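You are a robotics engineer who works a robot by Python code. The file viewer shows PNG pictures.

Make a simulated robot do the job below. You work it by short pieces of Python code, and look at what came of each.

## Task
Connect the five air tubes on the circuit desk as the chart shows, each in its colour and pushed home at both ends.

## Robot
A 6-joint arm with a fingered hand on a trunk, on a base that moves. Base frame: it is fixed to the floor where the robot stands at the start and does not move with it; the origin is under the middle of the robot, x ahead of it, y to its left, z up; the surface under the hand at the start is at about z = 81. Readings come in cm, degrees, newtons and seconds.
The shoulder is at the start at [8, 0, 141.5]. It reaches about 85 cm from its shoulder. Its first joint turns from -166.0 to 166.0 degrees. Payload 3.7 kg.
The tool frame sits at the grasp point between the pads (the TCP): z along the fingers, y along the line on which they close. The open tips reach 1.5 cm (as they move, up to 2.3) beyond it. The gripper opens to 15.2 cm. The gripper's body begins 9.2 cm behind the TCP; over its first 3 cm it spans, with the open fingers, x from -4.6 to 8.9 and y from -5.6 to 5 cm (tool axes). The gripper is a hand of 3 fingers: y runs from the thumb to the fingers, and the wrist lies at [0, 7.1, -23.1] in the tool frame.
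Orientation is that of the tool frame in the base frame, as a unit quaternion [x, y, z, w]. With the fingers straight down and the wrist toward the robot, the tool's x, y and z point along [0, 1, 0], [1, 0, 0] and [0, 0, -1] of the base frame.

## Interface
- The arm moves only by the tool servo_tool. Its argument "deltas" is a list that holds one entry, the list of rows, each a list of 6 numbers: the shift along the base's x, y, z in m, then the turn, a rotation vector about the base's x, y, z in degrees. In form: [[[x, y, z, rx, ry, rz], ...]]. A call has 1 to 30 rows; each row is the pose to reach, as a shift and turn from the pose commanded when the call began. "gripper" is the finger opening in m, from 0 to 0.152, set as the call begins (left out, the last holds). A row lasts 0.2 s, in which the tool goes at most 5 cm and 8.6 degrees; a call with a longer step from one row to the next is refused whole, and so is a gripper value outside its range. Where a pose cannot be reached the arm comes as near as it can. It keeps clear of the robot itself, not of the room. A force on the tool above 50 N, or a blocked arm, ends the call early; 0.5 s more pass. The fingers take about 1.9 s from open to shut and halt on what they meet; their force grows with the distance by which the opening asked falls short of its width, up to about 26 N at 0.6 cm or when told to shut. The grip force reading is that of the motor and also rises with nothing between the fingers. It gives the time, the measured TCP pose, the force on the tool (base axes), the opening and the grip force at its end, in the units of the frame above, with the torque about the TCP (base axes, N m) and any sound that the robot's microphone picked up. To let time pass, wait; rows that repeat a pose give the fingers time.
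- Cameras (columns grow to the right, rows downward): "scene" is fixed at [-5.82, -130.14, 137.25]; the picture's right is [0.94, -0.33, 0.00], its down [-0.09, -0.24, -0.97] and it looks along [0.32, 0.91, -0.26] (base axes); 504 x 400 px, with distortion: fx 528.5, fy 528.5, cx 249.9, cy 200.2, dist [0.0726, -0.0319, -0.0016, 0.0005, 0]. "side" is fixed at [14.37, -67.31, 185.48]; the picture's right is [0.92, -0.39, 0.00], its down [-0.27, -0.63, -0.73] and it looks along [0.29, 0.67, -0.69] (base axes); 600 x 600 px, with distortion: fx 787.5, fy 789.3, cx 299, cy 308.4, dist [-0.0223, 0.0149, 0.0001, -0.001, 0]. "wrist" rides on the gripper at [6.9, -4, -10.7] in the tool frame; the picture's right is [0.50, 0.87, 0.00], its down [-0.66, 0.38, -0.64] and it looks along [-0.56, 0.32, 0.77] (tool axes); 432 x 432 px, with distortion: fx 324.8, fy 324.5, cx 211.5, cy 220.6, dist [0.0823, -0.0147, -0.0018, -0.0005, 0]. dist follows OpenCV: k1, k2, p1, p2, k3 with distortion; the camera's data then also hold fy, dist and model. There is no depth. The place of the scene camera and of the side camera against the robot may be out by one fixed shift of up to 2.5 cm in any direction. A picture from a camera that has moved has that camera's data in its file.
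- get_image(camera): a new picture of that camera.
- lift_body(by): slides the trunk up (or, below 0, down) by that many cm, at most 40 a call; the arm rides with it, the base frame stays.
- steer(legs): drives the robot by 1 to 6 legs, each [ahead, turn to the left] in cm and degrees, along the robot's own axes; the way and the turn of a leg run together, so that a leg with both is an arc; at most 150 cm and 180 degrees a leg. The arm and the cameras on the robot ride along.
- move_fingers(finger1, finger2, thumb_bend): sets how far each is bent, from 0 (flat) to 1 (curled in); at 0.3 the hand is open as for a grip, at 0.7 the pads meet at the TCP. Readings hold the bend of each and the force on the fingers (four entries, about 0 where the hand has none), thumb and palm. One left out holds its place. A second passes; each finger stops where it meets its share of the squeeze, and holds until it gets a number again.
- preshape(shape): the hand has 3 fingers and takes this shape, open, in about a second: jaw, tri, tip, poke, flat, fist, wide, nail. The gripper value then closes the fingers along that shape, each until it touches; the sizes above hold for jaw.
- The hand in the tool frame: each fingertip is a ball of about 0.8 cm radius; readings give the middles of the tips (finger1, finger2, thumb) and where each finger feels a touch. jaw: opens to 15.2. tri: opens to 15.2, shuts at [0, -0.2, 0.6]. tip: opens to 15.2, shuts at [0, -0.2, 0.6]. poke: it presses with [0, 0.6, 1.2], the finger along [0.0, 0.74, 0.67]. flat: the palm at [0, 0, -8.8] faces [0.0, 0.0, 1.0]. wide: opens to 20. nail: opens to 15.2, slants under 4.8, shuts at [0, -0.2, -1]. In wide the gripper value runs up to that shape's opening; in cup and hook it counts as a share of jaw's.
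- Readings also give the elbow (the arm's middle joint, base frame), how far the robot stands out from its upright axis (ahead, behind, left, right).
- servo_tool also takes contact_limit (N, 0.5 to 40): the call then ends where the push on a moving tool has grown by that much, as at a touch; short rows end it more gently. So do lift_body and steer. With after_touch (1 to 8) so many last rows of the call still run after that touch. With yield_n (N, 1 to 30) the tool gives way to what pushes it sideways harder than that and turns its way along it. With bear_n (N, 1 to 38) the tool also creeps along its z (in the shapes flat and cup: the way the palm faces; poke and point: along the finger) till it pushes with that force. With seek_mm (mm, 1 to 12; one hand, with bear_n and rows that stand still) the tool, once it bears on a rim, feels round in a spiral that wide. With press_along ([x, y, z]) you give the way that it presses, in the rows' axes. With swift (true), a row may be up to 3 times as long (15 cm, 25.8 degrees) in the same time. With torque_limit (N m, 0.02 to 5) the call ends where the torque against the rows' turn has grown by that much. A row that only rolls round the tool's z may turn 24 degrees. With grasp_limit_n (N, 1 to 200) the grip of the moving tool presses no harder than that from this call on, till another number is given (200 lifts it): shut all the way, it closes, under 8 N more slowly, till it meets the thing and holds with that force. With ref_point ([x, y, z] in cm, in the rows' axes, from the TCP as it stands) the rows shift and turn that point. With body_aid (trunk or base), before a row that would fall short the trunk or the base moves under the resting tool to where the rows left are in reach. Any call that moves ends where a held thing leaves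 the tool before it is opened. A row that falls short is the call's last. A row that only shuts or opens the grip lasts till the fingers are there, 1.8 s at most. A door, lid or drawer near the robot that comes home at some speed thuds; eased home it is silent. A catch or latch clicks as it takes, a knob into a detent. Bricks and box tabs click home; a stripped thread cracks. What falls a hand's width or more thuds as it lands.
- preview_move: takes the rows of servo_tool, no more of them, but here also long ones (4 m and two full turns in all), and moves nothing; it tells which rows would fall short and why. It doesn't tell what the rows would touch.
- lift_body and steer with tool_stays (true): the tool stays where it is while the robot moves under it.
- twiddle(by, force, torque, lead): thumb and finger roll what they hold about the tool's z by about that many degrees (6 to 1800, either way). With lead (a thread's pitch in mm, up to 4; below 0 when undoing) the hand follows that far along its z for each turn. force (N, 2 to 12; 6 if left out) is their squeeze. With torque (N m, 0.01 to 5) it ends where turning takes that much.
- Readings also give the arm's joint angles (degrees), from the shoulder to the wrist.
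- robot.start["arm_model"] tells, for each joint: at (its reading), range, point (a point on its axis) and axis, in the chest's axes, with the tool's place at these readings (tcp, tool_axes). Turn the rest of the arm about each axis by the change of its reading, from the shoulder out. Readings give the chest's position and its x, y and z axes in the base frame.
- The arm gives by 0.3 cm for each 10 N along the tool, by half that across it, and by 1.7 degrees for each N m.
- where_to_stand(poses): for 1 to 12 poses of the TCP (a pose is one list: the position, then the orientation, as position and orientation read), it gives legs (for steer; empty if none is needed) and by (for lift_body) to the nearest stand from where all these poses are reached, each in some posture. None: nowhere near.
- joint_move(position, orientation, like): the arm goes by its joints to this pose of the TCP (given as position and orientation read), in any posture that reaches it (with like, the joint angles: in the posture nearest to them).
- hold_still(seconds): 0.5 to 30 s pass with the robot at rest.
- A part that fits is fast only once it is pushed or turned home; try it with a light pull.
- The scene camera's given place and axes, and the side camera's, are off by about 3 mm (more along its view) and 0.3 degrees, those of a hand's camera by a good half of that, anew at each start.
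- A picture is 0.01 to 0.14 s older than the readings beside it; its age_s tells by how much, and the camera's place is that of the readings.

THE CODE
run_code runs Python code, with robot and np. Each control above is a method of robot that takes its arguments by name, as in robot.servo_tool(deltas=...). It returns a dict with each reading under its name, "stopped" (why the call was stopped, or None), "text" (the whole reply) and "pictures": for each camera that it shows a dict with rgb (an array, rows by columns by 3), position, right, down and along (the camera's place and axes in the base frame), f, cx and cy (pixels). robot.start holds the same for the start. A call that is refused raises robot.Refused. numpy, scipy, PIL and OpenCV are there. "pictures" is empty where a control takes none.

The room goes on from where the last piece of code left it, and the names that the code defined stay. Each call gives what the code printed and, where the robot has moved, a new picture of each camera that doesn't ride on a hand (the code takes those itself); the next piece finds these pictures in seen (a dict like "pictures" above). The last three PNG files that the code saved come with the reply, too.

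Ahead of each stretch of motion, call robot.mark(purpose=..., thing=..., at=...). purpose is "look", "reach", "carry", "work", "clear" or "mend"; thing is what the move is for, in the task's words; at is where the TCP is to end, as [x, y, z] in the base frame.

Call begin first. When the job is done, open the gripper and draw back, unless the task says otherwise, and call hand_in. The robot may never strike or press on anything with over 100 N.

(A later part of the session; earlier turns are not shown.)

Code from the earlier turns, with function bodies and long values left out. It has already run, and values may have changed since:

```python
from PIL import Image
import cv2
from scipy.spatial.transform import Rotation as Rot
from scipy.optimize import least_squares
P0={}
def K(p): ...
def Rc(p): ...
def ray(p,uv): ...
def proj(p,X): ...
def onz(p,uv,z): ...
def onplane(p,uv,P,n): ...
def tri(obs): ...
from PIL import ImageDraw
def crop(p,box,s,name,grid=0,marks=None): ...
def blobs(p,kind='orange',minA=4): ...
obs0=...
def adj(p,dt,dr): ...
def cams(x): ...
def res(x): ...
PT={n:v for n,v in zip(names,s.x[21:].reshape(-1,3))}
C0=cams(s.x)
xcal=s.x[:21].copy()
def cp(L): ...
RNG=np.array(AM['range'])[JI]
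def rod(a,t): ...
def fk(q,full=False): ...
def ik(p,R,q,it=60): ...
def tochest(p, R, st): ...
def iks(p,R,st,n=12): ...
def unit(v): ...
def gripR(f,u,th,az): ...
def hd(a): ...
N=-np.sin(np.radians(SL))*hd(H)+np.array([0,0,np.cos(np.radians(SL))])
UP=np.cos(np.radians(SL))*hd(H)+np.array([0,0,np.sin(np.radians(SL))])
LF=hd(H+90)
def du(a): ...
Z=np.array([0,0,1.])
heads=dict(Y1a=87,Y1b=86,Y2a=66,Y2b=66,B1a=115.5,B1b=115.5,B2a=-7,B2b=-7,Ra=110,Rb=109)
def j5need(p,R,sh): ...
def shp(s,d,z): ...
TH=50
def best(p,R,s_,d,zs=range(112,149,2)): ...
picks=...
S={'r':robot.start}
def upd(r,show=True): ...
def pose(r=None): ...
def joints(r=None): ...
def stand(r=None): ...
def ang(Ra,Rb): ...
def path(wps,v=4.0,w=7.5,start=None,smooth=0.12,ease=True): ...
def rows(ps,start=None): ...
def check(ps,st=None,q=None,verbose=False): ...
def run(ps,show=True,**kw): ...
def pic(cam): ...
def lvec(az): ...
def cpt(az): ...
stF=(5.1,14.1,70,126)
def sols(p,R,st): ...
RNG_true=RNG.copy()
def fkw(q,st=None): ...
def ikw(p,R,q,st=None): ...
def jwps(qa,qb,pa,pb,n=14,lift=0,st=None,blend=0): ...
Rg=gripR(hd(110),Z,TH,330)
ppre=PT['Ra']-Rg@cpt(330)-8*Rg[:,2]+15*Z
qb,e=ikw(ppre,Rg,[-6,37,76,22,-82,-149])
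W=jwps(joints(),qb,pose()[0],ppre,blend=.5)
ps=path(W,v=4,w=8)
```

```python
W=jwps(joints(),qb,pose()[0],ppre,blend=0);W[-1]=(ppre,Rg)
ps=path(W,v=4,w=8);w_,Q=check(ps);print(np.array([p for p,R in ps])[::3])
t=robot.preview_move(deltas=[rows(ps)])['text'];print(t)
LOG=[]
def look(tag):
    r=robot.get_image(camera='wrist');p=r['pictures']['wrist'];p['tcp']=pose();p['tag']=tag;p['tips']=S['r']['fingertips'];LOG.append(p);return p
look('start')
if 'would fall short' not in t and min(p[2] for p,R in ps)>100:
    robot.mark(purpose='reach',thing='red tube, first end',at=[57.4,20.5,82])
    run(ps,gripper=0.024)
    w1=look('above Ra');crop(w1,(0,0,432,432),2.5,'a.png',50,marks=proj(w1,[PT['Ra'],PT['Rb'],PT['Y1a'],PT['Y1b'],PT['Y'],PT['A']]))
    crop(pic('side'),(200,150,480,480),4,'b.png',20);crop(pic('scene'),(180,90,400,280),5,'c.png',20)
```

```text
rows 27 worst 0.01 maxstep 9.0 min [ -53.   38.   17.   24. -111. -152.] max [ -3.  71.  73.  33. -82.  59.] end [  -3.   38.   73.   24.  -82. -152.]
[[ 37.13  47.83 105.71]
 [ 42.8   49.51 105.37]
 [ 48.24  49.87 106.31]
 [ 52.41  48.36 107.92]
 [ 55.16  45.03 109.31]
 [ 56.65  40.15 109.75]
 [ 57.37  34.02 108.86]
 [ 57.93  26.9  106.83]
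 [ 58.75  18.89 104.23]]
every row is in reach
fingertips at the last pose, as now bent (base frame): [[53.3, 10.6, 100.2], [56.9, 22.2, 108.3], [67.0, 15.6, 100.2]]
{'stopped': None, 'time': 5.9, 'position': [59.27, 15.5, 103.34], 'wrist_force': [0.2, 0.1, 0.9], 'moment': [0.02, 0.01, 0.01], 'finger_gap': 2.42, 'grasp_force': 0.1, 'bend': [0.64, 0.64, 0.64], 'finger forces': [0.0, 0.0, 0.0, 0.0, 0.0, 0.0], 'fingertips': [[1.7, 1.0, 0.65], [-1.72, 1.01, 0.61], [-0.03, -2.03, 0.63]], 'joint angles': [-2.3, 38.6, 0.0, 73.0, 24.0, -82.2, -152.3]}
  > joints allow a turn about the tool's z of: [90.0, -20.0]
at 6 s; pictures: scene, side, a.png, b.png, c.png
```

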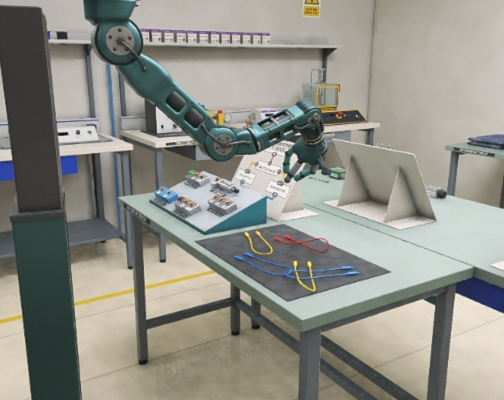

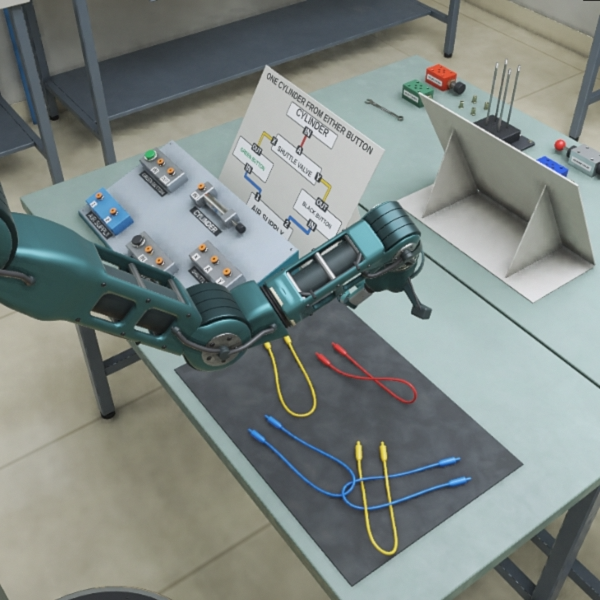

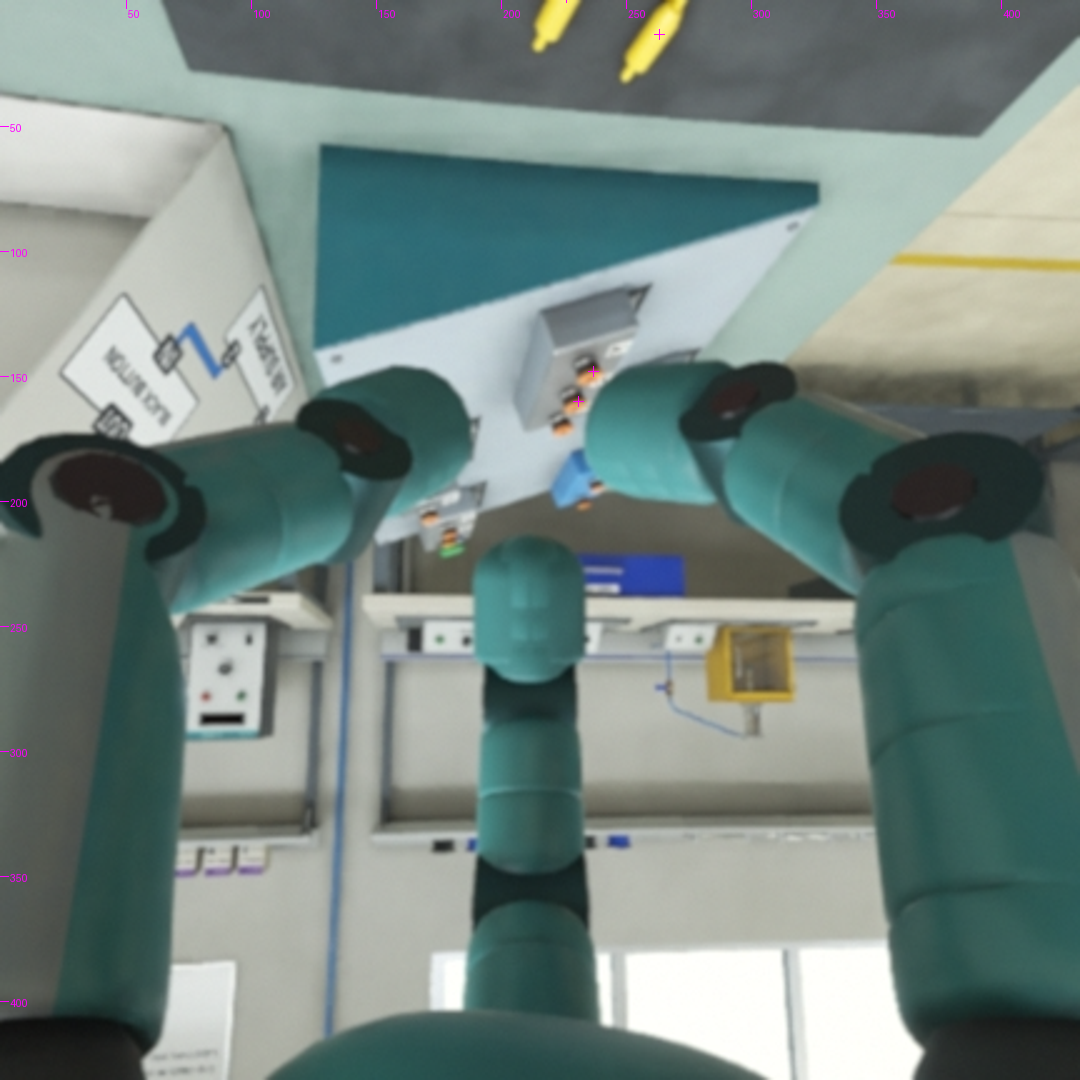

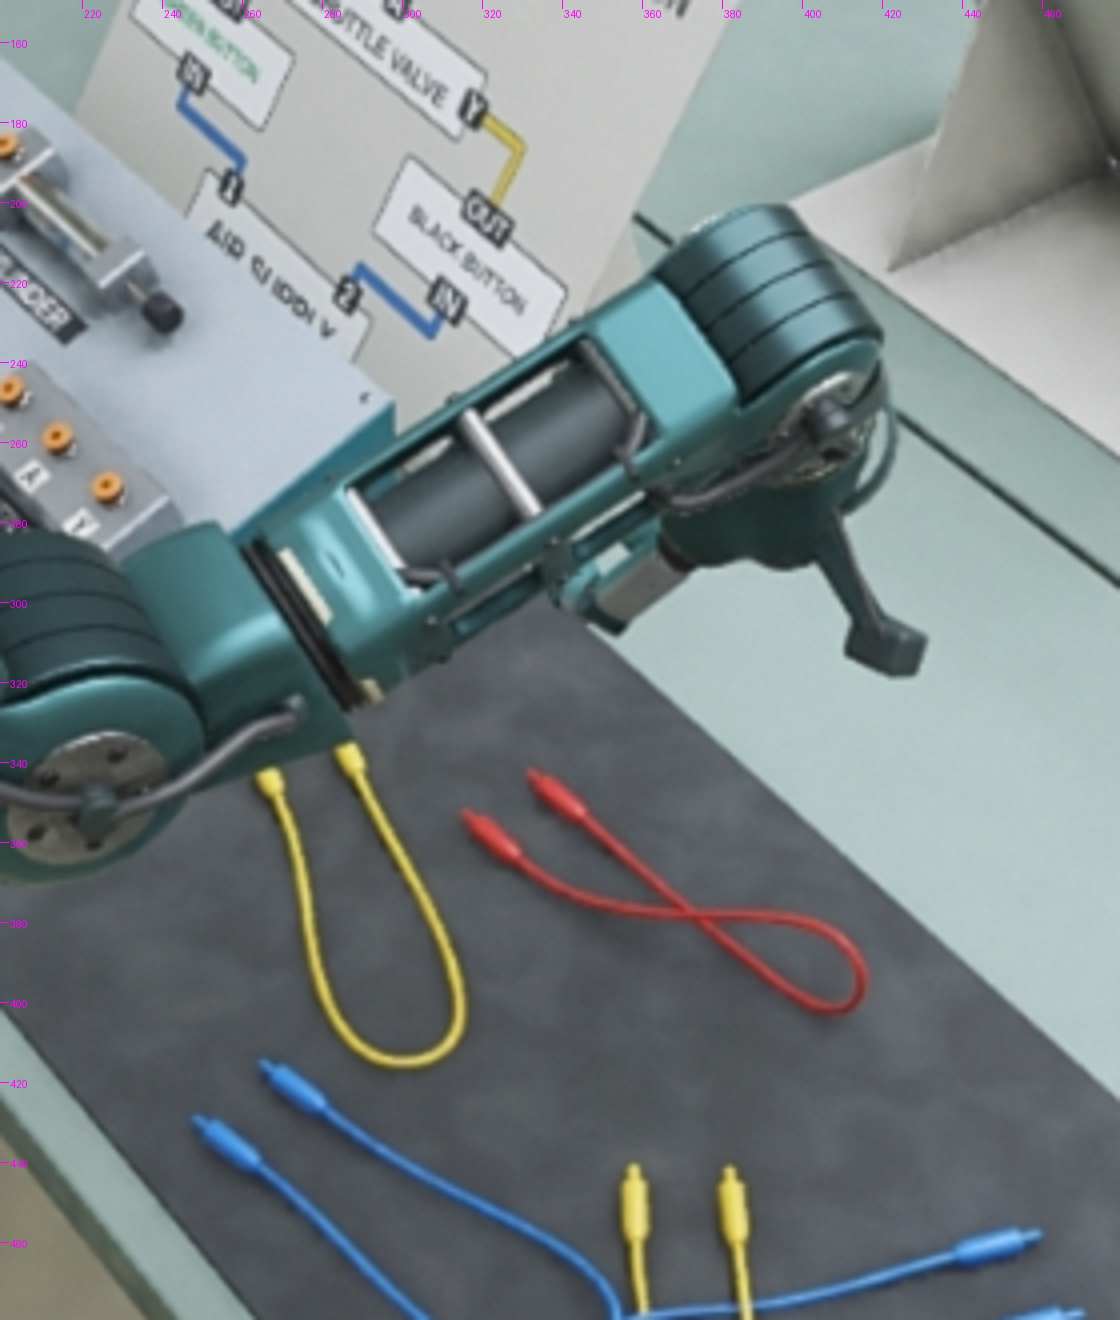

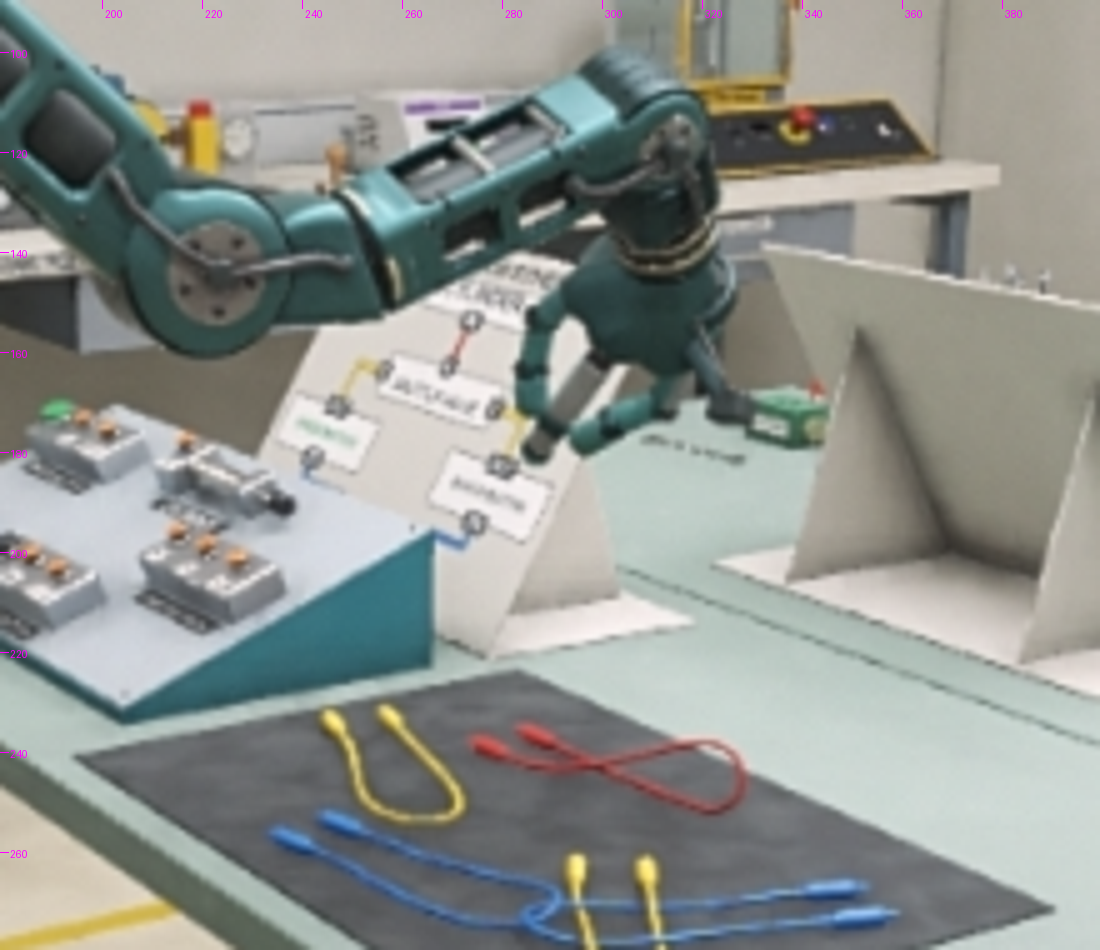

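```python
side1=pic('side');print(blobs(side1))
p,R=w1['tcp'];print(R.T@(w1['position']-p),(R.T@Rc(w1).T).T*100)
p,R=LOG[0]['tcp'];print(R.T@(LOG[0]['position']-p),(R.T@Rc(LOG[0]).T).T*100)
print(S['r']['orientation'],S['r']['elbow'])
def tocam_tool(w):
    p,R=w['tcp'];q=dict(w);q['position']=R.T@(w['position']-p)
    for k in('right','down','along'): q[k]=R.T@w[k]
    return q
wt=tocam_tool(w1)
nn=np.array([np.sin(np.radians(30)),-np.cos(np.radians(30)),0])
for nm,uv in[('PIP',(374,196)),('DIP',(294.8,160))]:
    X=onplane(wt,uv,nn*1.0,nn);print(nm,X@lvec(30),X[2])
print(proj(wt,w1['tips']))
crop(w1,(100,0,340,230),5,'a.png',10,marks=list(proj(wt,w1['tips']))+list(proj(w1,[PT[k] for k in['Y','A','X','Y1a','sc1','sc2','d1','d2','d4','d5','Gin','Gout','S1','S2']])))
crop(side1,(80,130,250,290),7,'b.png',10)
```

```text
[(np.float64(226.09), np.float64(271.45), 33), (np.float64(158.7), np.float64(260.57), 30), (np.float64(213.61), np.float64(258.85), 33), (np.float64(147.63), np.float64(248.63), 30), (np.float64(201.83), np.float64(247.24), 29), (np.float64(112.5), np.float64(210.71), 14), (np.float64(98.5), np.float64(195.29), 14), (np.float64(200.73), np.float64(186.0), 22), (np.float64(170.04), np.float64(170.13), 23), (np.float64(159.86), np.float64(161.0), 21), (np.float64(450.25), np.float64(80.75), 16), (np.float64(446.79), np.float64(68.17), 24)]
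[  6.76  -3.98 -10.87] [[ 49.92  86.65  -0.1 ]
 [-66.18  38.05 -64.6 ]
 [-55.93  32.32  76.34]]
[  7.01  -3.97 -10.83] [[ 49.99  86.61  -0.11]
 [-66.26  38.17 -64.44]
 [-55.77  32.29  76.47]]
[-0.605, 0.72, 0.319, 0.119] [31.85, 0.86, 116.95]
PIP 4.870213542448015 -4.6271220118100365
DIP 3.5367425158495127 -1.7626241755003118
[[255.29 166.46]
 [213.19 222.64]
 [169.22 166.46]]
at 6 s; pictures: a.png, b.png
```

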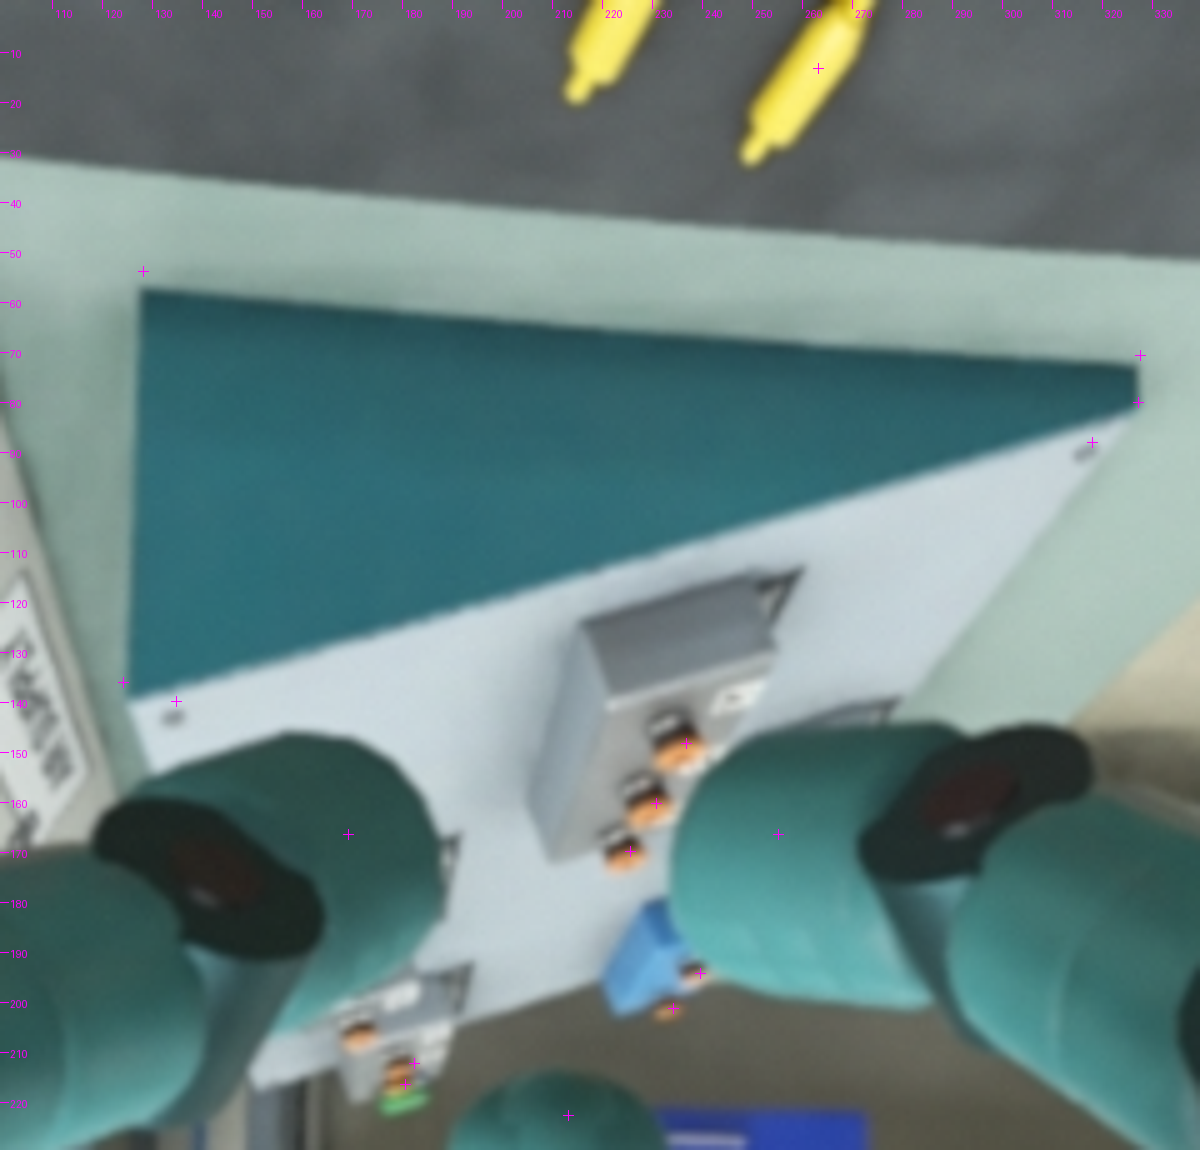

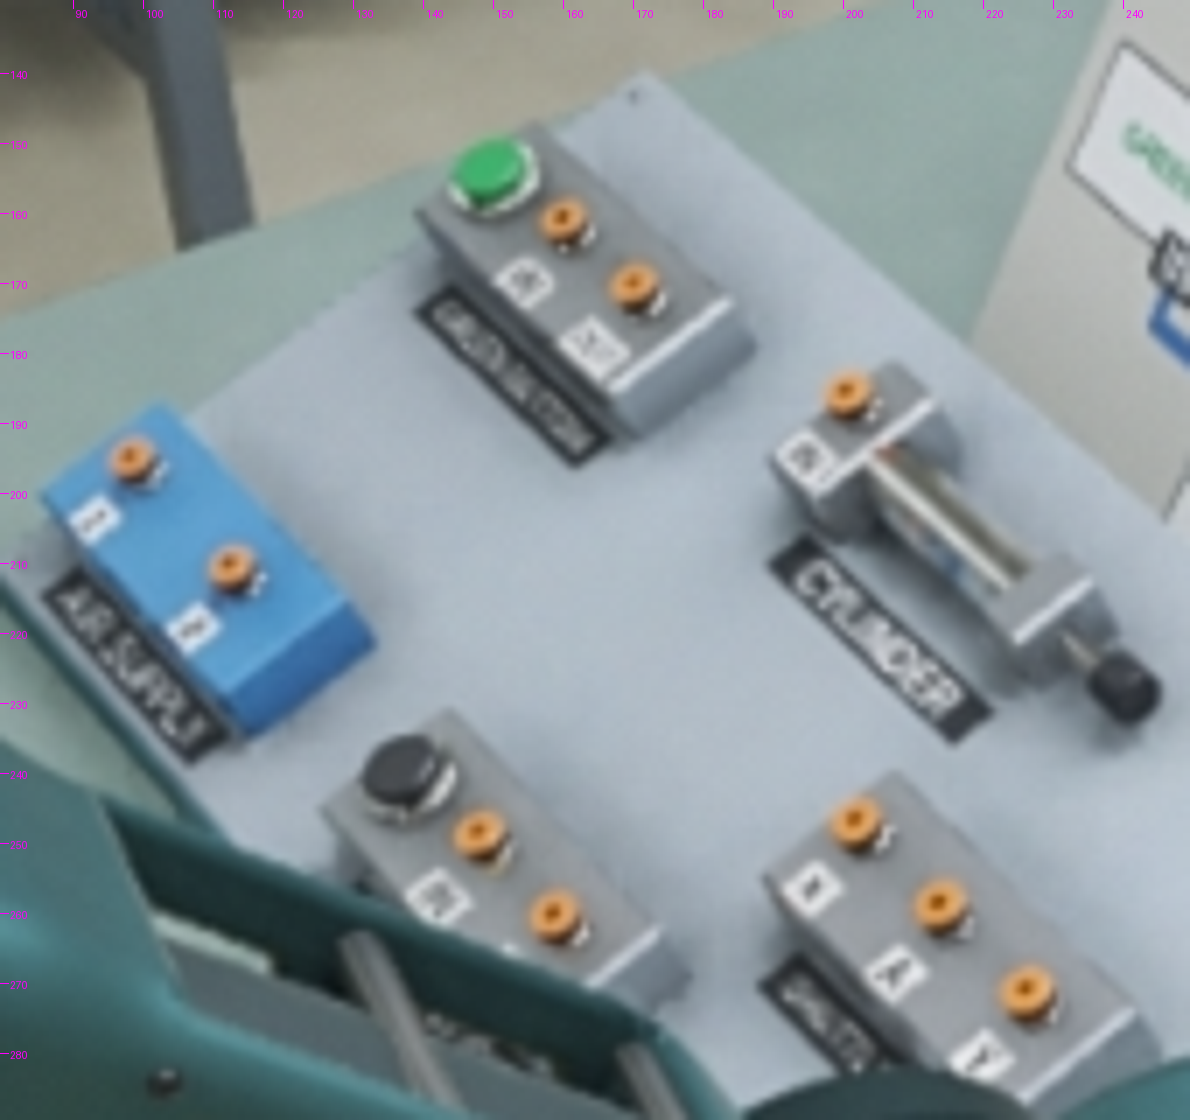

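```python
r=robot.get_image(camera='wrist');print([k for k in r],r['text'][:600])
def fproj(pos,Rm,p,X):
    Xc=(X-pos)@Rm.T;x=Xc[:,0]/Xc[:,2];y=Xc[:,1]/Xc[:,2];k1,k2,p1,p2,k3=p['dist'];r2=x*x+y*y;g=1+k1*r2+k2*r2*r2
    return np.c_[p['f']*(x*g+2*p1*x*y+p2*(r2+2*x*x))+p['cx'],p['fy']*(y*g+p1*(r2+2*y*y)+2*p2*x*y)+p['cy']]
def cpx(box,s,L): return {k:(box[0]+v[0]/s-.5,box[1]+v[1]/s-.5) for k,v in L.items()}
obs0['side'].update(cpx((80,130),7,dict(Gin=(562,217),Gout=(633,283),S1=(130,460),S2=(229,566),Cyl=(846,392),X=(855,821),A=(939,903),Y=(1025,989),Bin=(479,833),Bout=(553,914),sc3=(633,96))))
obs0['scene'].update(Gin=(196,172.5),Gout=(200.8,175.0));obs0['side'].pop('sc3')
o1=cpx((100,0),5,dict(sc1=(1085,454),sc2=(173,717),d1=(1138,408),d2=(128,698),d4=(141,287),d5=(1137,366),X=(626,858),A=(650,814),Y=(682,758),Gout=(359,1035),Gin=(398,1080),S1=(667,1013)))
o1.update(cpx((0,0),2.5,dict(m1=(980,135),m2=(189,70))))
WOBS=[(LOG[0],obs0['wrist']),(w1,o1)]
def BA(verbose=True):
    global PT,C0,HE,xcal
    names=sorted(set(obs0['side'])&set(obs0['scene']));nw=len(WOBS);k0=21+6*nw
    X0=np.array([PT[n] for n in names])
    fixed={c:(np.array(P0[c]['position']),Rc(P0[c])) for c in('side','scene')};wf=[(np.array(w['position']),Rc(w)) for w,o in WOBS]
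    rv=lambda v:Rot.from_rotvec(np.radians(v)).as_matrix()
    idx=lambda o:([names.index(n) for n in o if n in names],np.array([o[n] for n in o if n in names]))
    I={c:idx(obs0[c]) for c in fixed};IW=[idx(o) for w,o in WOBS]
    def res(x):
        X=x[k0:].reshape(-1,3);r=[x[0:3]/1.5,x[3:6]/.3,x[6:9]/.25,x[9:12]/.3,x[12:15]/.25,x[15:18]/.15,x[18:21]/.2]
        for c,j in(('side',3),('scene',9)):
            r.append(((fproj(fixed[c][0]+x[:3]+x[j:j+3],fixed[c][1]@rv(x[j+3:j+6]).T,P0[c],X[I[c][0]])-I[c][1])/.3).ravel())
        for i,(w,o) in enumerate(WOBS):
            e=x[21+6*i:27+6*i];r+= [e[:3]/.07,e[3:]/.1]
            r.append(((fproj(wf[i][0]+wf[i][1].T@x[15:18]+e[:3],rv(x[18:21]).T@wf[i][1]@rv(e[3:]).T,w,X[IW[i][0]])-IW[i][1])/.4).ravel())
        return np.concatenate(r)
    s=least_squares(res,np.r_[xcal[:15],np.zeros(6+6*nw),X0.ravel()],loss='soft_l1')
    xcal=s.x[:21].copy();HE=s.x[15:21].copy();C0=cams(s.x)
    for n,v in zip(names,s.x[k0:].reshape(-1,3)): PT[n]=v
    if verbose:
        print(s.x[:k0].reshape(-1,6)[:0],s.x[:3],'HE',HE,'perpic',s.x[21:k0].reshape(-1,6),'rms',np.std(s.fun))
        print('sd',np.sqrt(np.diag(np.linalg.inv(s.jac.T@s.jac)))[[0,1,2,15,16,17,18,19,20,k0,k0+1,k0+2]])
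def wc(w):
    "wrist picture with hand-eye correction"
    q=dict(w);M=Rc(w);q['position']=np.array(w['position'])+M.T@HE[:3];M2=Rot.from_rotvec(np.radians(HE[3:])).as_matrix().T@M
    q['right'],q['down'],q['along']=M2;return q
def fx(cam):
    q=dict(C0[cam]);q['rgb']=pic(cam)['rgb'];return q
BA()
PORTS=['Y','A','X','Bout','Bin','S2','S1','Cyl','Gout','Gin']
for k in PT: print(k,PT[k],np.array([(PT[k]-PT['Y'])@v for v in(LF,UP,N)]))
```

```text
['stopped', 'text', 'taken', 'pictures'] taken
Traceback (most recent call last):
  File "code15", line 40, in <module>
    BA()
    ~~^^
  File "code15", line 32, in BA
    print(s.x[:k0].reshape(-1,6)[:0],s.x[:3],'HE',HE,'perpic',s.x[21:k0].reshape(-1,6),'rms',np.std(s.fun))
          ~~~~~~~~~~~~~~~~^^^^^^
ValueError: cannot reshape array of size 33 into shape (6)
at 6 s; pictures: none, as the robot has not moved
```

```python
def BA(verbose=True):
    global PT,C0,HE,xcal
    names=sorted(set(obs0['side'])&set(obs0['scene']));nw=len(WOBS);k0=21+6*nw
    X0=np.array([PT[n] for n in names])
    fixed={c:(np.array(P0[c]['position']),Rc(P0[c])) for c in('side','scene')};wf=[(np.array(w['position']),Rc(w)) for w,o in WOBS]
    rv=lambda v:Rot.from_rotvec(np.radians(v)).as_matrix()
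    idx=lambda o:([names.index(n) for n in o if n in names],np.array([o[n] for n in o if n in names]))
    I={c:idx(obs0[c]) for c in fixed};IW=[idx(o) for w,o in WOBS]
    def res(x):
        X=x[k0:].reshape(-1,3);r=[x[0:3]/1.5,x[3:6]/.3,x[6:9]/.25,x[9:12]/.3,x[12:15]/.25,x[15:18]/.15,x[18:21]/.2]
        for c,j in(('side',3),('scene',9)):
            r.append(((fproj(fixed[c][0]+x[:3]+x[j:j+3],fixed[c][1]@rv(x[j+3:j+6]).T,P0[c],X[I[c][0]])-I[c][1])/.3).ravel())
        for i,(w,o) in enumerate(WOBS):
            e=x[21+6*i:27+6*i];r+= [e[:3]/.07,e[3:]/.1]
            r.append(((fproj(wf[i][0]+wf[i][1].T@x[15:18]+e[:3],rv(x[18:21]).T@wf[i][1]@rv(e[3:]).T,w,X[IW[i][0]])-IW[i][1])/.4).ravel())
        return np.concatenate(r)
    s=least_squares(res,np.r_[xcal[:15],np.zeros(6+6*nw),X0.ravel()],loss='soft_l1')
    xcal=s.x[:21].copy();HE=s.x[15:21].copy();C0=cams(s.x)
    for n,v in zip(names,s.x[k0:].reshape(-1,3)): PT[n]=v
    if verbose:
        print(s.x[:3],'HE',HE,'perpic',s.x[21:k0].reshape(-1,6),'rms',np.std(s.fun))
        print('sd',np.sqrt(np.diag(np.linalg.inv(s.jac.T@s.jac)))[[0,1,2,15,16,17,18,19,20,k0,k0+1,k0+2]])
BA()
PORTS=['Y','A','X','Bout','Bin','S2','S1','Cyl','Gout','Gin']
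for k in PT: print(k,PT[k],np.array([(PT[k]-PT['Y'])@v for v in(LF,UP,N)]))
for i in range(3):
    w=pic('wrist');print(w['position'],w['along'])
```

```text
[ 0.2  -0.83  1.34] HE [ 0.03 -0.09 -0.16  0.01 -0.02  0.16] perpic [[ 0.    0.    0.04 -0.02  0.   -0.07]
 [-0.   -0.   -0.04 -0.02 -0.01  0.05]] rms 1.01214359423723
sd [0.5  0.75 0.51 0.1  0.18 0.19 0.13 0.14 0.13 0.09 0.12 0.24]
A [45.44 45.69 89.59] [ 4.47  0.03 -0.05]
B1a [40.09  8.99 81.18] [-30.08 -15.5   -3.34]
B1b [43.71 10.5  81.08] [-29.42 -11.9   -4.76]
B2a [66.46 -8.05 81.17] [-52.61   5.04 -10.83]
B2b [ 66.06 -11.92  81.09] [-56.29   3.82 -10.47]
Bin [35.16 57.19 86.77] [17.99 -7.91 -0.16]
Bout [36.14 52.72 86.84] [13.42 -7.94 -0.07]
Cyl [49.51 65.56 92.78] [22.92  9.05  0.07]
Ra [57.37 20.54 81.19] [-22.71   2.76  -9.98]
Rb [61.16 21.56 81.16] [-22.57   6.44 -11.35]
S1 [30.05 79.34 86.88] [40.73 -7.87 -0.05]
S2 [31.61 72.7  86.78] [33.91 -7.88 -0.15]
X [44.46 50.06 89.5 ] [ 8.96  0.03 -0.14]
Y [46.4  41.32 89.62] [0. 0. 0.]
Y1a [49.28 28.67 81.17] [-12.97  -2.93  -7.93]
Y1b [53.3  28.36 81.17] [-14.18   0.69  -9.25]
Y2a [54.09 -0.61 81.07] [-42.58  -4.75  -7.37]
Y2b [57.73 -2.27 81.1 ] [-45.02  -1.76  -8.43]
d1 [36.43 35.01 81.34] [ -3.9  -13.3   -3.97]
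d2 [61.01 40.78 90.49] [-3.81 13.56 -4.01]
d3 [25.4  83.72 81.12] [ 46.04 -13.17  -4.26]
d4 [60.97 40.56 80.2 ] [ -4.02   9.96 -13.65]
d5 [36.39 34.88 80.22] [ -4.02 -13.74  -5.01]
m1 [31.63 29.6  80.22] [ -8.09 -19.22  -3.01]
m2 [66.52 37.31 80.6 ] [ -8.43  14.49 -14.88]
m3 [ 77.94 -13.06  80.39] [-60.08  14.23 -15.  ]
m4 [ 43.1  -20.95  80.32] [-59.93 -19.37  -2.85]
sc1 [36.93 36.28 81.9 ] [ -2.77 -12.38  -3.71]
sc2 [59.79 41.53 90.44] [-2.8  12.58 -3.71]
Gin [44.6  79.48 91.86] [37.59  7.18 -0.23]
Gout [46.45 78.7  89.56] [36.41  7.93 -2.95]
[ 63.75   3.31 106.67] [-0.34  0.93 -0.17]
[ 63.75   3.31 106.67] [-0.34  0.93 -0.17]
[ 63.75   3.31 106.67] [-0.34  0.93 -0.17]
at 6 s; pictures: none, as the robot has not moved
```

```python
o1['Cyl']=o1.pop('Gout');o1['Gout']=o1.pop('Gin');BA()
for k in PORTS: print(k,PT[k],np.array([(PT[k]-PT['Y'])@v for v in(LF,UP,N)]))
upd(robot.lift_body(by=-15))
w2=look('pre Ra');crop(w2,(110,0,330,220),5,'a.png',10,marks=list(proj(wc(w2),[PT[k] for k in['Ra','Rb','Y1a','Y1b']])))
crop(pic('scene'),(230,160,380,280),8,'c.png',20)
```

```text
[ 0.21 -0.9   1.08] HE [ 0.02 -0.07 -0.1   0.1  -0.02  0.18] perpic [[ 0.    0.    0.04 -0.02 -0.   -0.06]
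 [-0.    0.   -0.04 -0.04 -0.01  0.03]] rms 0.7122612326233262
sd [0.49 0.71 0.48 0.1  0.16 0.16 0.13 0.13 0.14 0.09 0.12 0.22]
Y [46.41 41.31 89.56] [0. 0. 0.]
A [45.45 45.68 89.53] [ 4.47  0.03 -0.05]
X [44.48 50.06 89.44] [ 8.96  0.04 -0.14]
Bout [36.14 52.72 86.8 ] [13.42 -7.93 -0.05]
Bin [35.16 57.13 86.77] [17.94 -7.91 -0.09]
S2 [31.6  72.6  86.82] [33.82 -7.88 -0.05]
S1 [30.07 79.4  86.81] [40.79 -7.85 -0.07]
Cyl [49.61 65.93 92.46] [23.27  9.13 -0.24]
Gout [45.62 75.   91.9 ] [33.01  7.2  -0.14]
Gin [44.57 79.22 92.02] [37.35  7.17  0.01]
{'stopped': None, 'time': 8.3, 'position': [59.31, 15.61, 88.58], 'wrist_force': [0.2, 0.3, 0.1], 'moment': [0.04, 0.02, -0.01], 'finger_gap': 2.42, 'grasp_force': 0.0, 'bend': [0.64, 0.64, 0.64], 'finger forces': [0.0, 0.1, 0.1, 0.1, 0.1, 0.0], 'fingertips': [[1.7, 1.0, 0.65], [-1.72, 1.01, 0.61], [-0.03, -2.03, 0.63]], 'joint angles': [-2.5, 38.8, 0.0, 73.0, 23.9, -82.3, -152.1]}
at 8 s; pictures: scene, side, a.png, c.png
```

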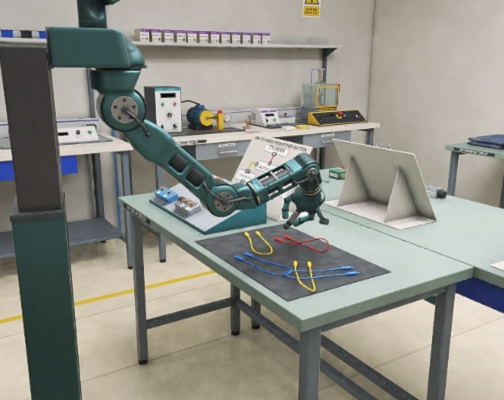

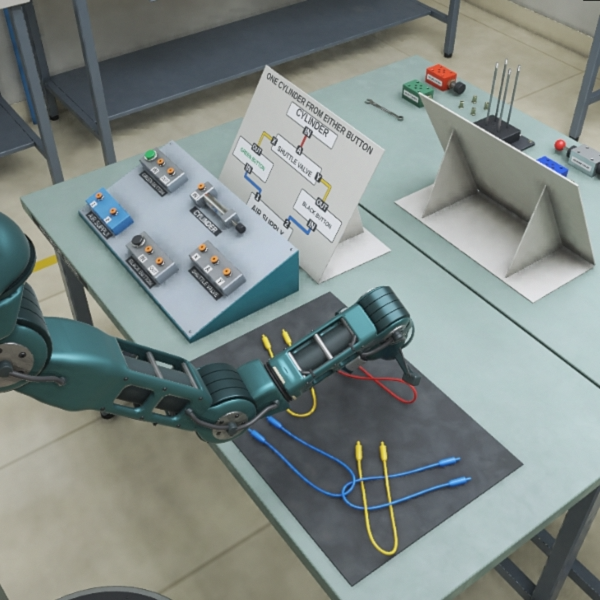

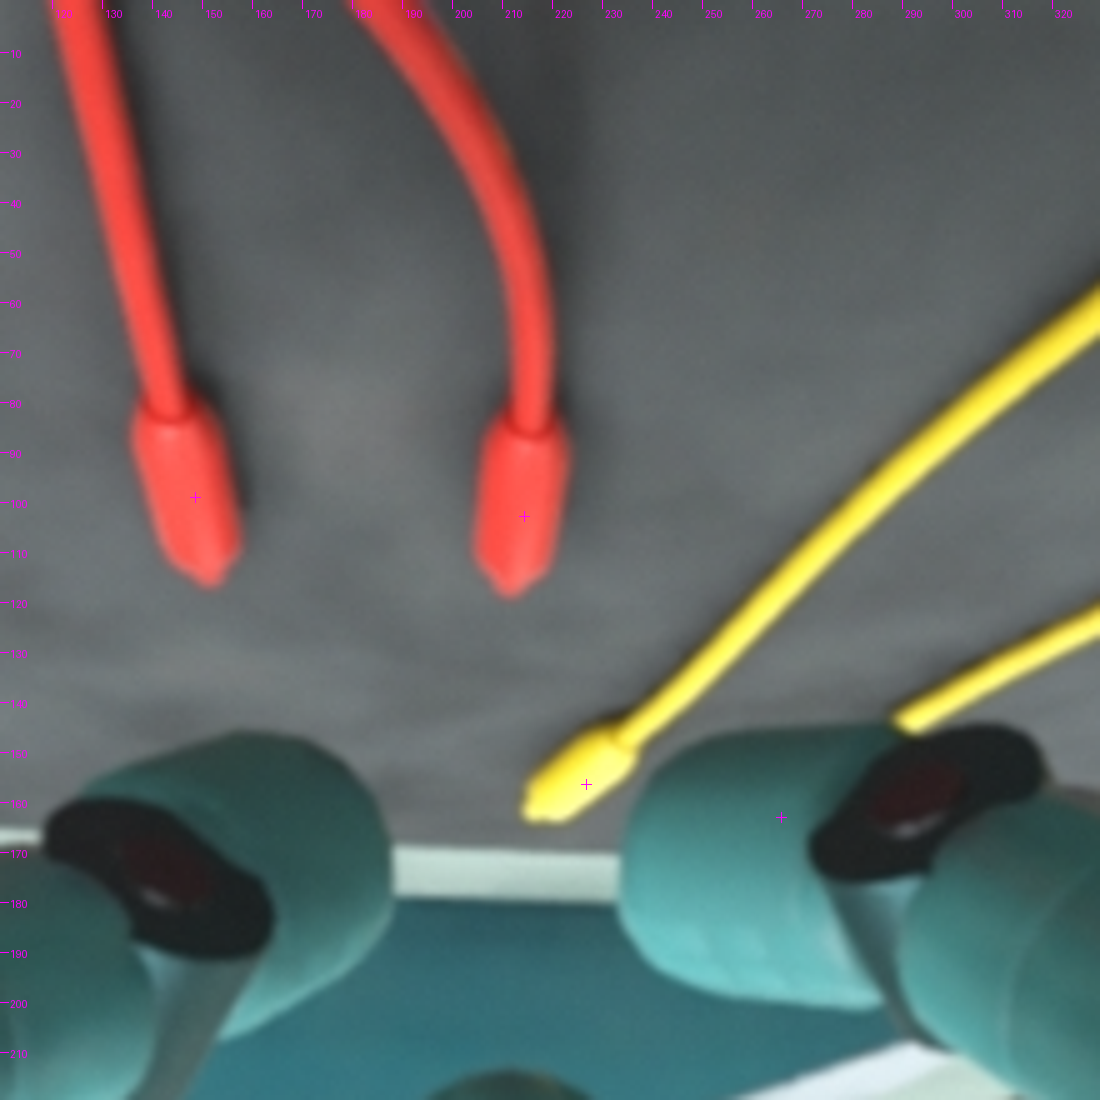

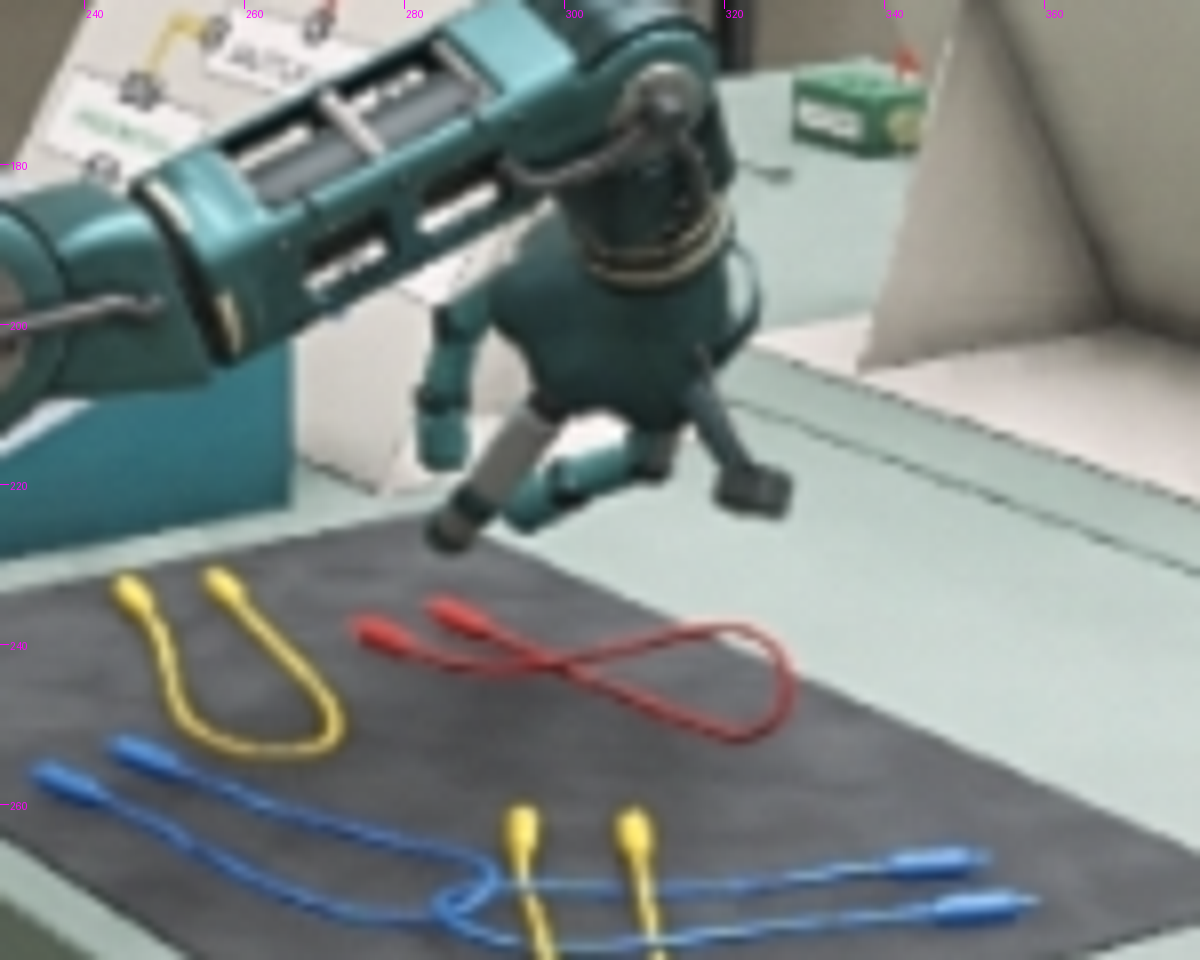

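```python
DIM=dict(rt=.2,lt=1.0,rs=.55,ls=2.4,lb=.4,rb=.28,ch=.08,rc=.22)
AN=np.linspace(0,2*np.pi,20,endpoint=False)
def basis(f):
    a=np.cross(f,[0,0,1.]) if abs(f[2])<.8 else np.cross(f,[0,1.,0]);a=unit(a);return a,np.cross(f,a)
def plugparts(F,f,D=None):
    "F: centre of the sleeve's front face, f: toward the tip"
    D=D or DIM;a,b=basis(f);ring=np.outer(np.cos(AN),a)+np.outer(np.sin(AN),b)
    mk=lambda prof:np.vstack([F+s_*f+r_*ring for s_,r_ in prof])
    return [mk([(0,D['rs']-D['ch']),(-D['ch'],D['rs']),(-D['ls'],D['rs']),(-D['ls']-D['lb'],D['rb'])]),mk([(D['lt'],D['rt']*.7),(D['lt']-.08,D['rt']),(0,D['rt'])]),mk([(-D['ls'],D['rc']),(-D['ls']-D['lb']-1.0,D['rc'])])]
def sdhull(uv,px):
    h=uv[cv2.convexHull(uv.astype(np.float32),returnPoints=False)[:,0]];e=np.roll(h,-1,0)-h;L=np.linalg.norm(e,axis=1);h=h[L>1e-4];e=e[L>1e-4]/L[L>1e-4,None]
    n=np.c_[e[:,1],-e[:,0]]
    if ((h.mean(0)-h[0])@n[0])>0: n=-n
    return (px@n.T-(h*n).sum(1)).max(1)
def chroma(rgb,col):
    I=rgb.astype(float);R_,G,B=I[...,0],I[...,1],I[...,2]
    if col=='r': return R_-np.maximum(G,B)
    if col=='y': return np.minimum(R_,G)-B
    if col=='b': return B-.5*(R_+G)
def pj(c,X): return fproj(np.array(c['position']),Rc(c),c,np.atleast_2d(X))
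def plugsd(c,F,f,px,D=None): return np.min([sdhull(pj(c,P),px) for P in plugparts(F,f,D)],0)
def fitplug(views,F,f,col,prior=None,dims=(),rounds=3,band=5,wmask=None,verbose=True):
    F=np.array(F,float);f=unit(f);D=dict(DIM)
    for it in range(rounds):
        data=[]
        for j,c in enumerate(views):
            uv=pj(c,np.vstack(plugparts(F,f,D)));Hh,Ww=c['rgb'].shape[:2]
            sc=c['f']/np.linalg.norm(F-c['position']);bd=max(3,band*sc/16*(1.5 if it==0 else 1))
            x0,y0=np.maximum(uv.min(0)-bd-1,0).astype(int);x1,y1=np.minimum(uv.max(0)+bd+2,[Ww,Hh]).astype(int)
            gx,gy=np.meshgrid(np.arange(x0,x1),np.arange(y0,y1));px=np.c_[gx.ravel(),gy.ravel()].astype(float)
            parts=plugparts(F,f,D);sd=np.min([sdhull(pj(c,P),px) for P in parts[:2]],0);keep=sd<bd
            if wmask and wmask[j] is not None: keep&=wmask[j][gy.ravel(),gx.ravel()]>0
            ch=chroma(c['rgb'],col)[gy.ravel(),gx.ravel()][keep];px=px[keep];sd=sd[keep]
            hi=np.percentile(ch[sd<0],60);lo=np.percentile(ch[sd>bd*.6],50)
            data.append((c,px,np.clip((ch-lo)/(hi-lo),0,1)))
        a,b=basis(f)
        def un(x):
            Dn=dict(D)
            for i,k in enumerate(dims): Dn[k]=D[k]+x[5+i]
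            return F+x[:3],unit(f+x[3]*a+x[4]*b),Dn
        def res(x):
            F_,f_,Dn=un(x);r=[(1/(1+np.exp(np.clip(plugsd(c,F_,f_,px,Dn)/.55,-30,30)))-m)/.25 for c,px,m in data]
            if prior: r.append(np.atleast_1d(prior(F_,f_)))
            r.append(x[5:]/.2);return np.concatenate(r)
        s=least_squares(res,np.zeros(5+len(dims)),loss='soft_l1',diff_step=None,x_scale=.1);F,f,D=un(s.x)
    if verbose: print('F',F,'f',f*100,'head',np.degrees(np.arctan2(f[1],f[0])).round(1),'rms',np.std(s.fun).round(2),{k:round(D[k],2) for k in dims})
    return F,f
def showplug(c,F,f,name,s=6,pad=25,marks=None):
    uv=pj(c,np.vstack(plugparts(F,f)));b=(int(uv[:,0].min()-pad),int(uv[:,1].min()-pad),int(uv[:,0].max()+pad),int(uv[:,1].max()+pad))
    im=crop(c,b,s,None,10,marks);d=ImageDraw.Draw(im)
    for P in plugparts(F,f)[:2]:
        u=pj(c,P);h=u[cv2.convexHull(u.astype(np.float32),returnPoints=False)[:,0]];h=(h-b[:2]+.5)*s
        d.line([tuple(x) for x in np.vstack([h,h[:1]])],fill=(0,0,0))
    if name: im.save(name)
    return im
def mosaic(ims,name):
    W_=sum(i.width for i in ims);H_=max(i.height for i in ims);o=Image.new('RGB',(W_,H_));x=0
    for i in ims: o.paste(i,(x,0));x+=i.width
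    o.save(name)
sideC=dict(C0['side']);sideC['rgb']=side1['rgb']
flat=lambda F,f:np.array([f[2]/.005])
for k,col in[('Ra','r'),('Rb','r')]:
    f=hd(heads[k]);F,f=fitplug([wc(w2),sideC,wc(LOG[0])],PT[k]+1.2*f,f,col,flat,dims=('rs','ls','lt','rt','lb'))
    if k=='Ra': FRa,fRa=F,f
for k in['Y1a','Y1b']:
    f=hd(heads[k]);F,f=fitplug([wc(w1),C0['side'],wc(LOG[0])],PT[k]+1.2*f,f,'y',flat,dims=('rs','ls','lt','rt','lb'))
mosaic([showplug(wc(w2),FRa,fRa,None,8,15),showplug(sideC,FRa,fRa,None,14,6),showplug(wc(LOG[0]),F,f,None,12,6)],'a.png')
```

```text
F [57.06 21.75 80.86] f [-28.76  95.77  -1.06] head 106.7 rms 0.28 {'rs': np.float64(0.51), 'ls': np.float64(2.11), 'lt': np.float64(0.79), 'rt': np.float64(0.24), 'lb': np.float64(0.88)}
F [60.88 22.84 80.89] f [-27.88  96.03  -0.87] head 106.2 rms 0.3 {'rs': np.float64(0.5), 'ls': np.float64(2.18), 'lt': np.float64(0.77), 'rt': np.float64(0.24), 'lb': np.float64(0.78)}
F [49.44 30.09 80.88] f [ 6.73 99.77  0.35] head 86.1 rms 0.28 {'rs': np.float64(0.55), 'ls': np.float64(2.21), 'lt': np.float64(0.83), 'rt': np.float64(0.26), 'lb': np.float64(1.02)}
F [53.43 29.85 80.86] f [ 6.74 99.77  0.43] head 86.1 rms 0.26 {'rs': np.float64(0.55), 'ls': np.float64(2.41), 'lt': np.float64(0.84), 'rt': np.float64(0.25), 'lb': np.float64(1.02)}
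at 8 s; pictures: a.png
```

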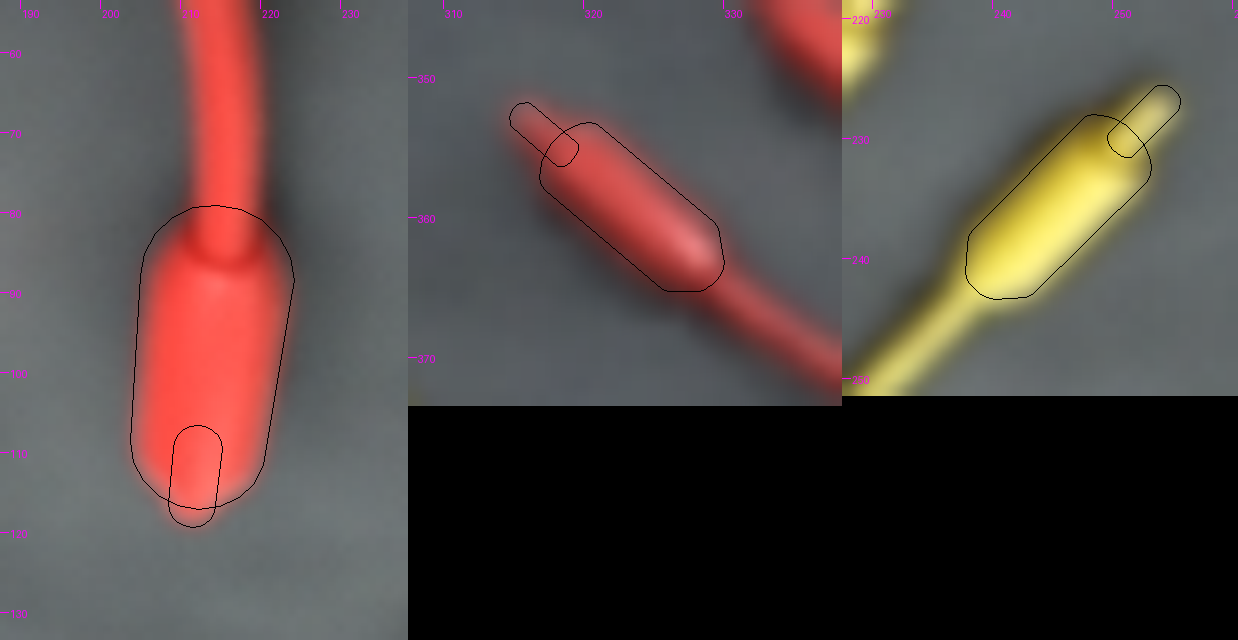

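```python
DIM.update(rs=.51,ls=2.2,lt=.82,rt=.22,lb=.8,rb=.28)
FRa,fRa=fitplug([wc(w2),sideC,wc(LOG[0])],FRa,fRa,'r',flat)
def cpt(az,r=1.46): return .5*r*lvec(az)+np.array([0,0,.63])
def grasp_pose(F,f,az,back=1.8,th=None):
    f=unit([f[0],f[1],0]);R=gripR(f,Z,th or TH,az);c=F-back*f+np.array([0,0,.3])
    return c-R@cpt(az),R
pg,Rg=grasp_pose(FRa,fRa,330);print(pg)
ps=path([(pg+2.2*Z-1.0*fRa,Rg),(pg+.7*Z,Rg)],v=1.6);check(ps)
run(ps,gripper=.019)
w3=look('at Ra');F_,f_=fitplug([wc(w3),wc(w2),sideC],FRa,fRa,'r',flat)
showplug(wc(w3),F_,f_,'a.png',8,45)
p,R=pose();print('tips',[p+R@t for t in np.array(S['r']['fingertips'])])
```

```text
F [57.06 21.77 80.86] f [-28.76  95.76  -1.55] head 106.7 rms 0.3 {}
[57.53 20.19 82.11]
rows 7 worst 0.0 maxstep 2.0 min [  -8.   33.   72.   20.  -82. -152.] max [  -2.   39.   74.   24.  -72. -147.] end [  -8.   33.   72.   20.  -72. -147.]
{'stopped': None, 'time': 10.1, 'position': [57.5, 19.89, 82.77], 'wrist_force': [-0.1, -0.2, -1.1], 'moment': [-0.03, 0.02, 0.01], 'finger_gap': 1.82, 'grasp_force': 0.0, 'bend': [0.65, 0.65, 0.65], 'finger forces': [0.0, 0.1, 0.1, 0.0, 0.0, 0.0], 'fingertips': [[1.51, 0.9, 0.61], [-1.57, 0.92, 0.56], [0.08, -1.68, 0.59]], 'joint angles': [-8.0, 32.7, 0.0, 71.6, 20.1, -72.5, -147.1]}
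  > joints allow a turn about the tool's z of: [80.0, -20.0]
F [57.1  21.78 80.86] f [-29.3   95.45  -5.54] head 107.1 rms 0.61 {}
tips [array([56.11, 19.2 , 81.75]), array([56.99, 21.57, 83.51]), array([58.95, 19.99, 81.73])]
at 10 s; pictures: scene, side, a.png
```

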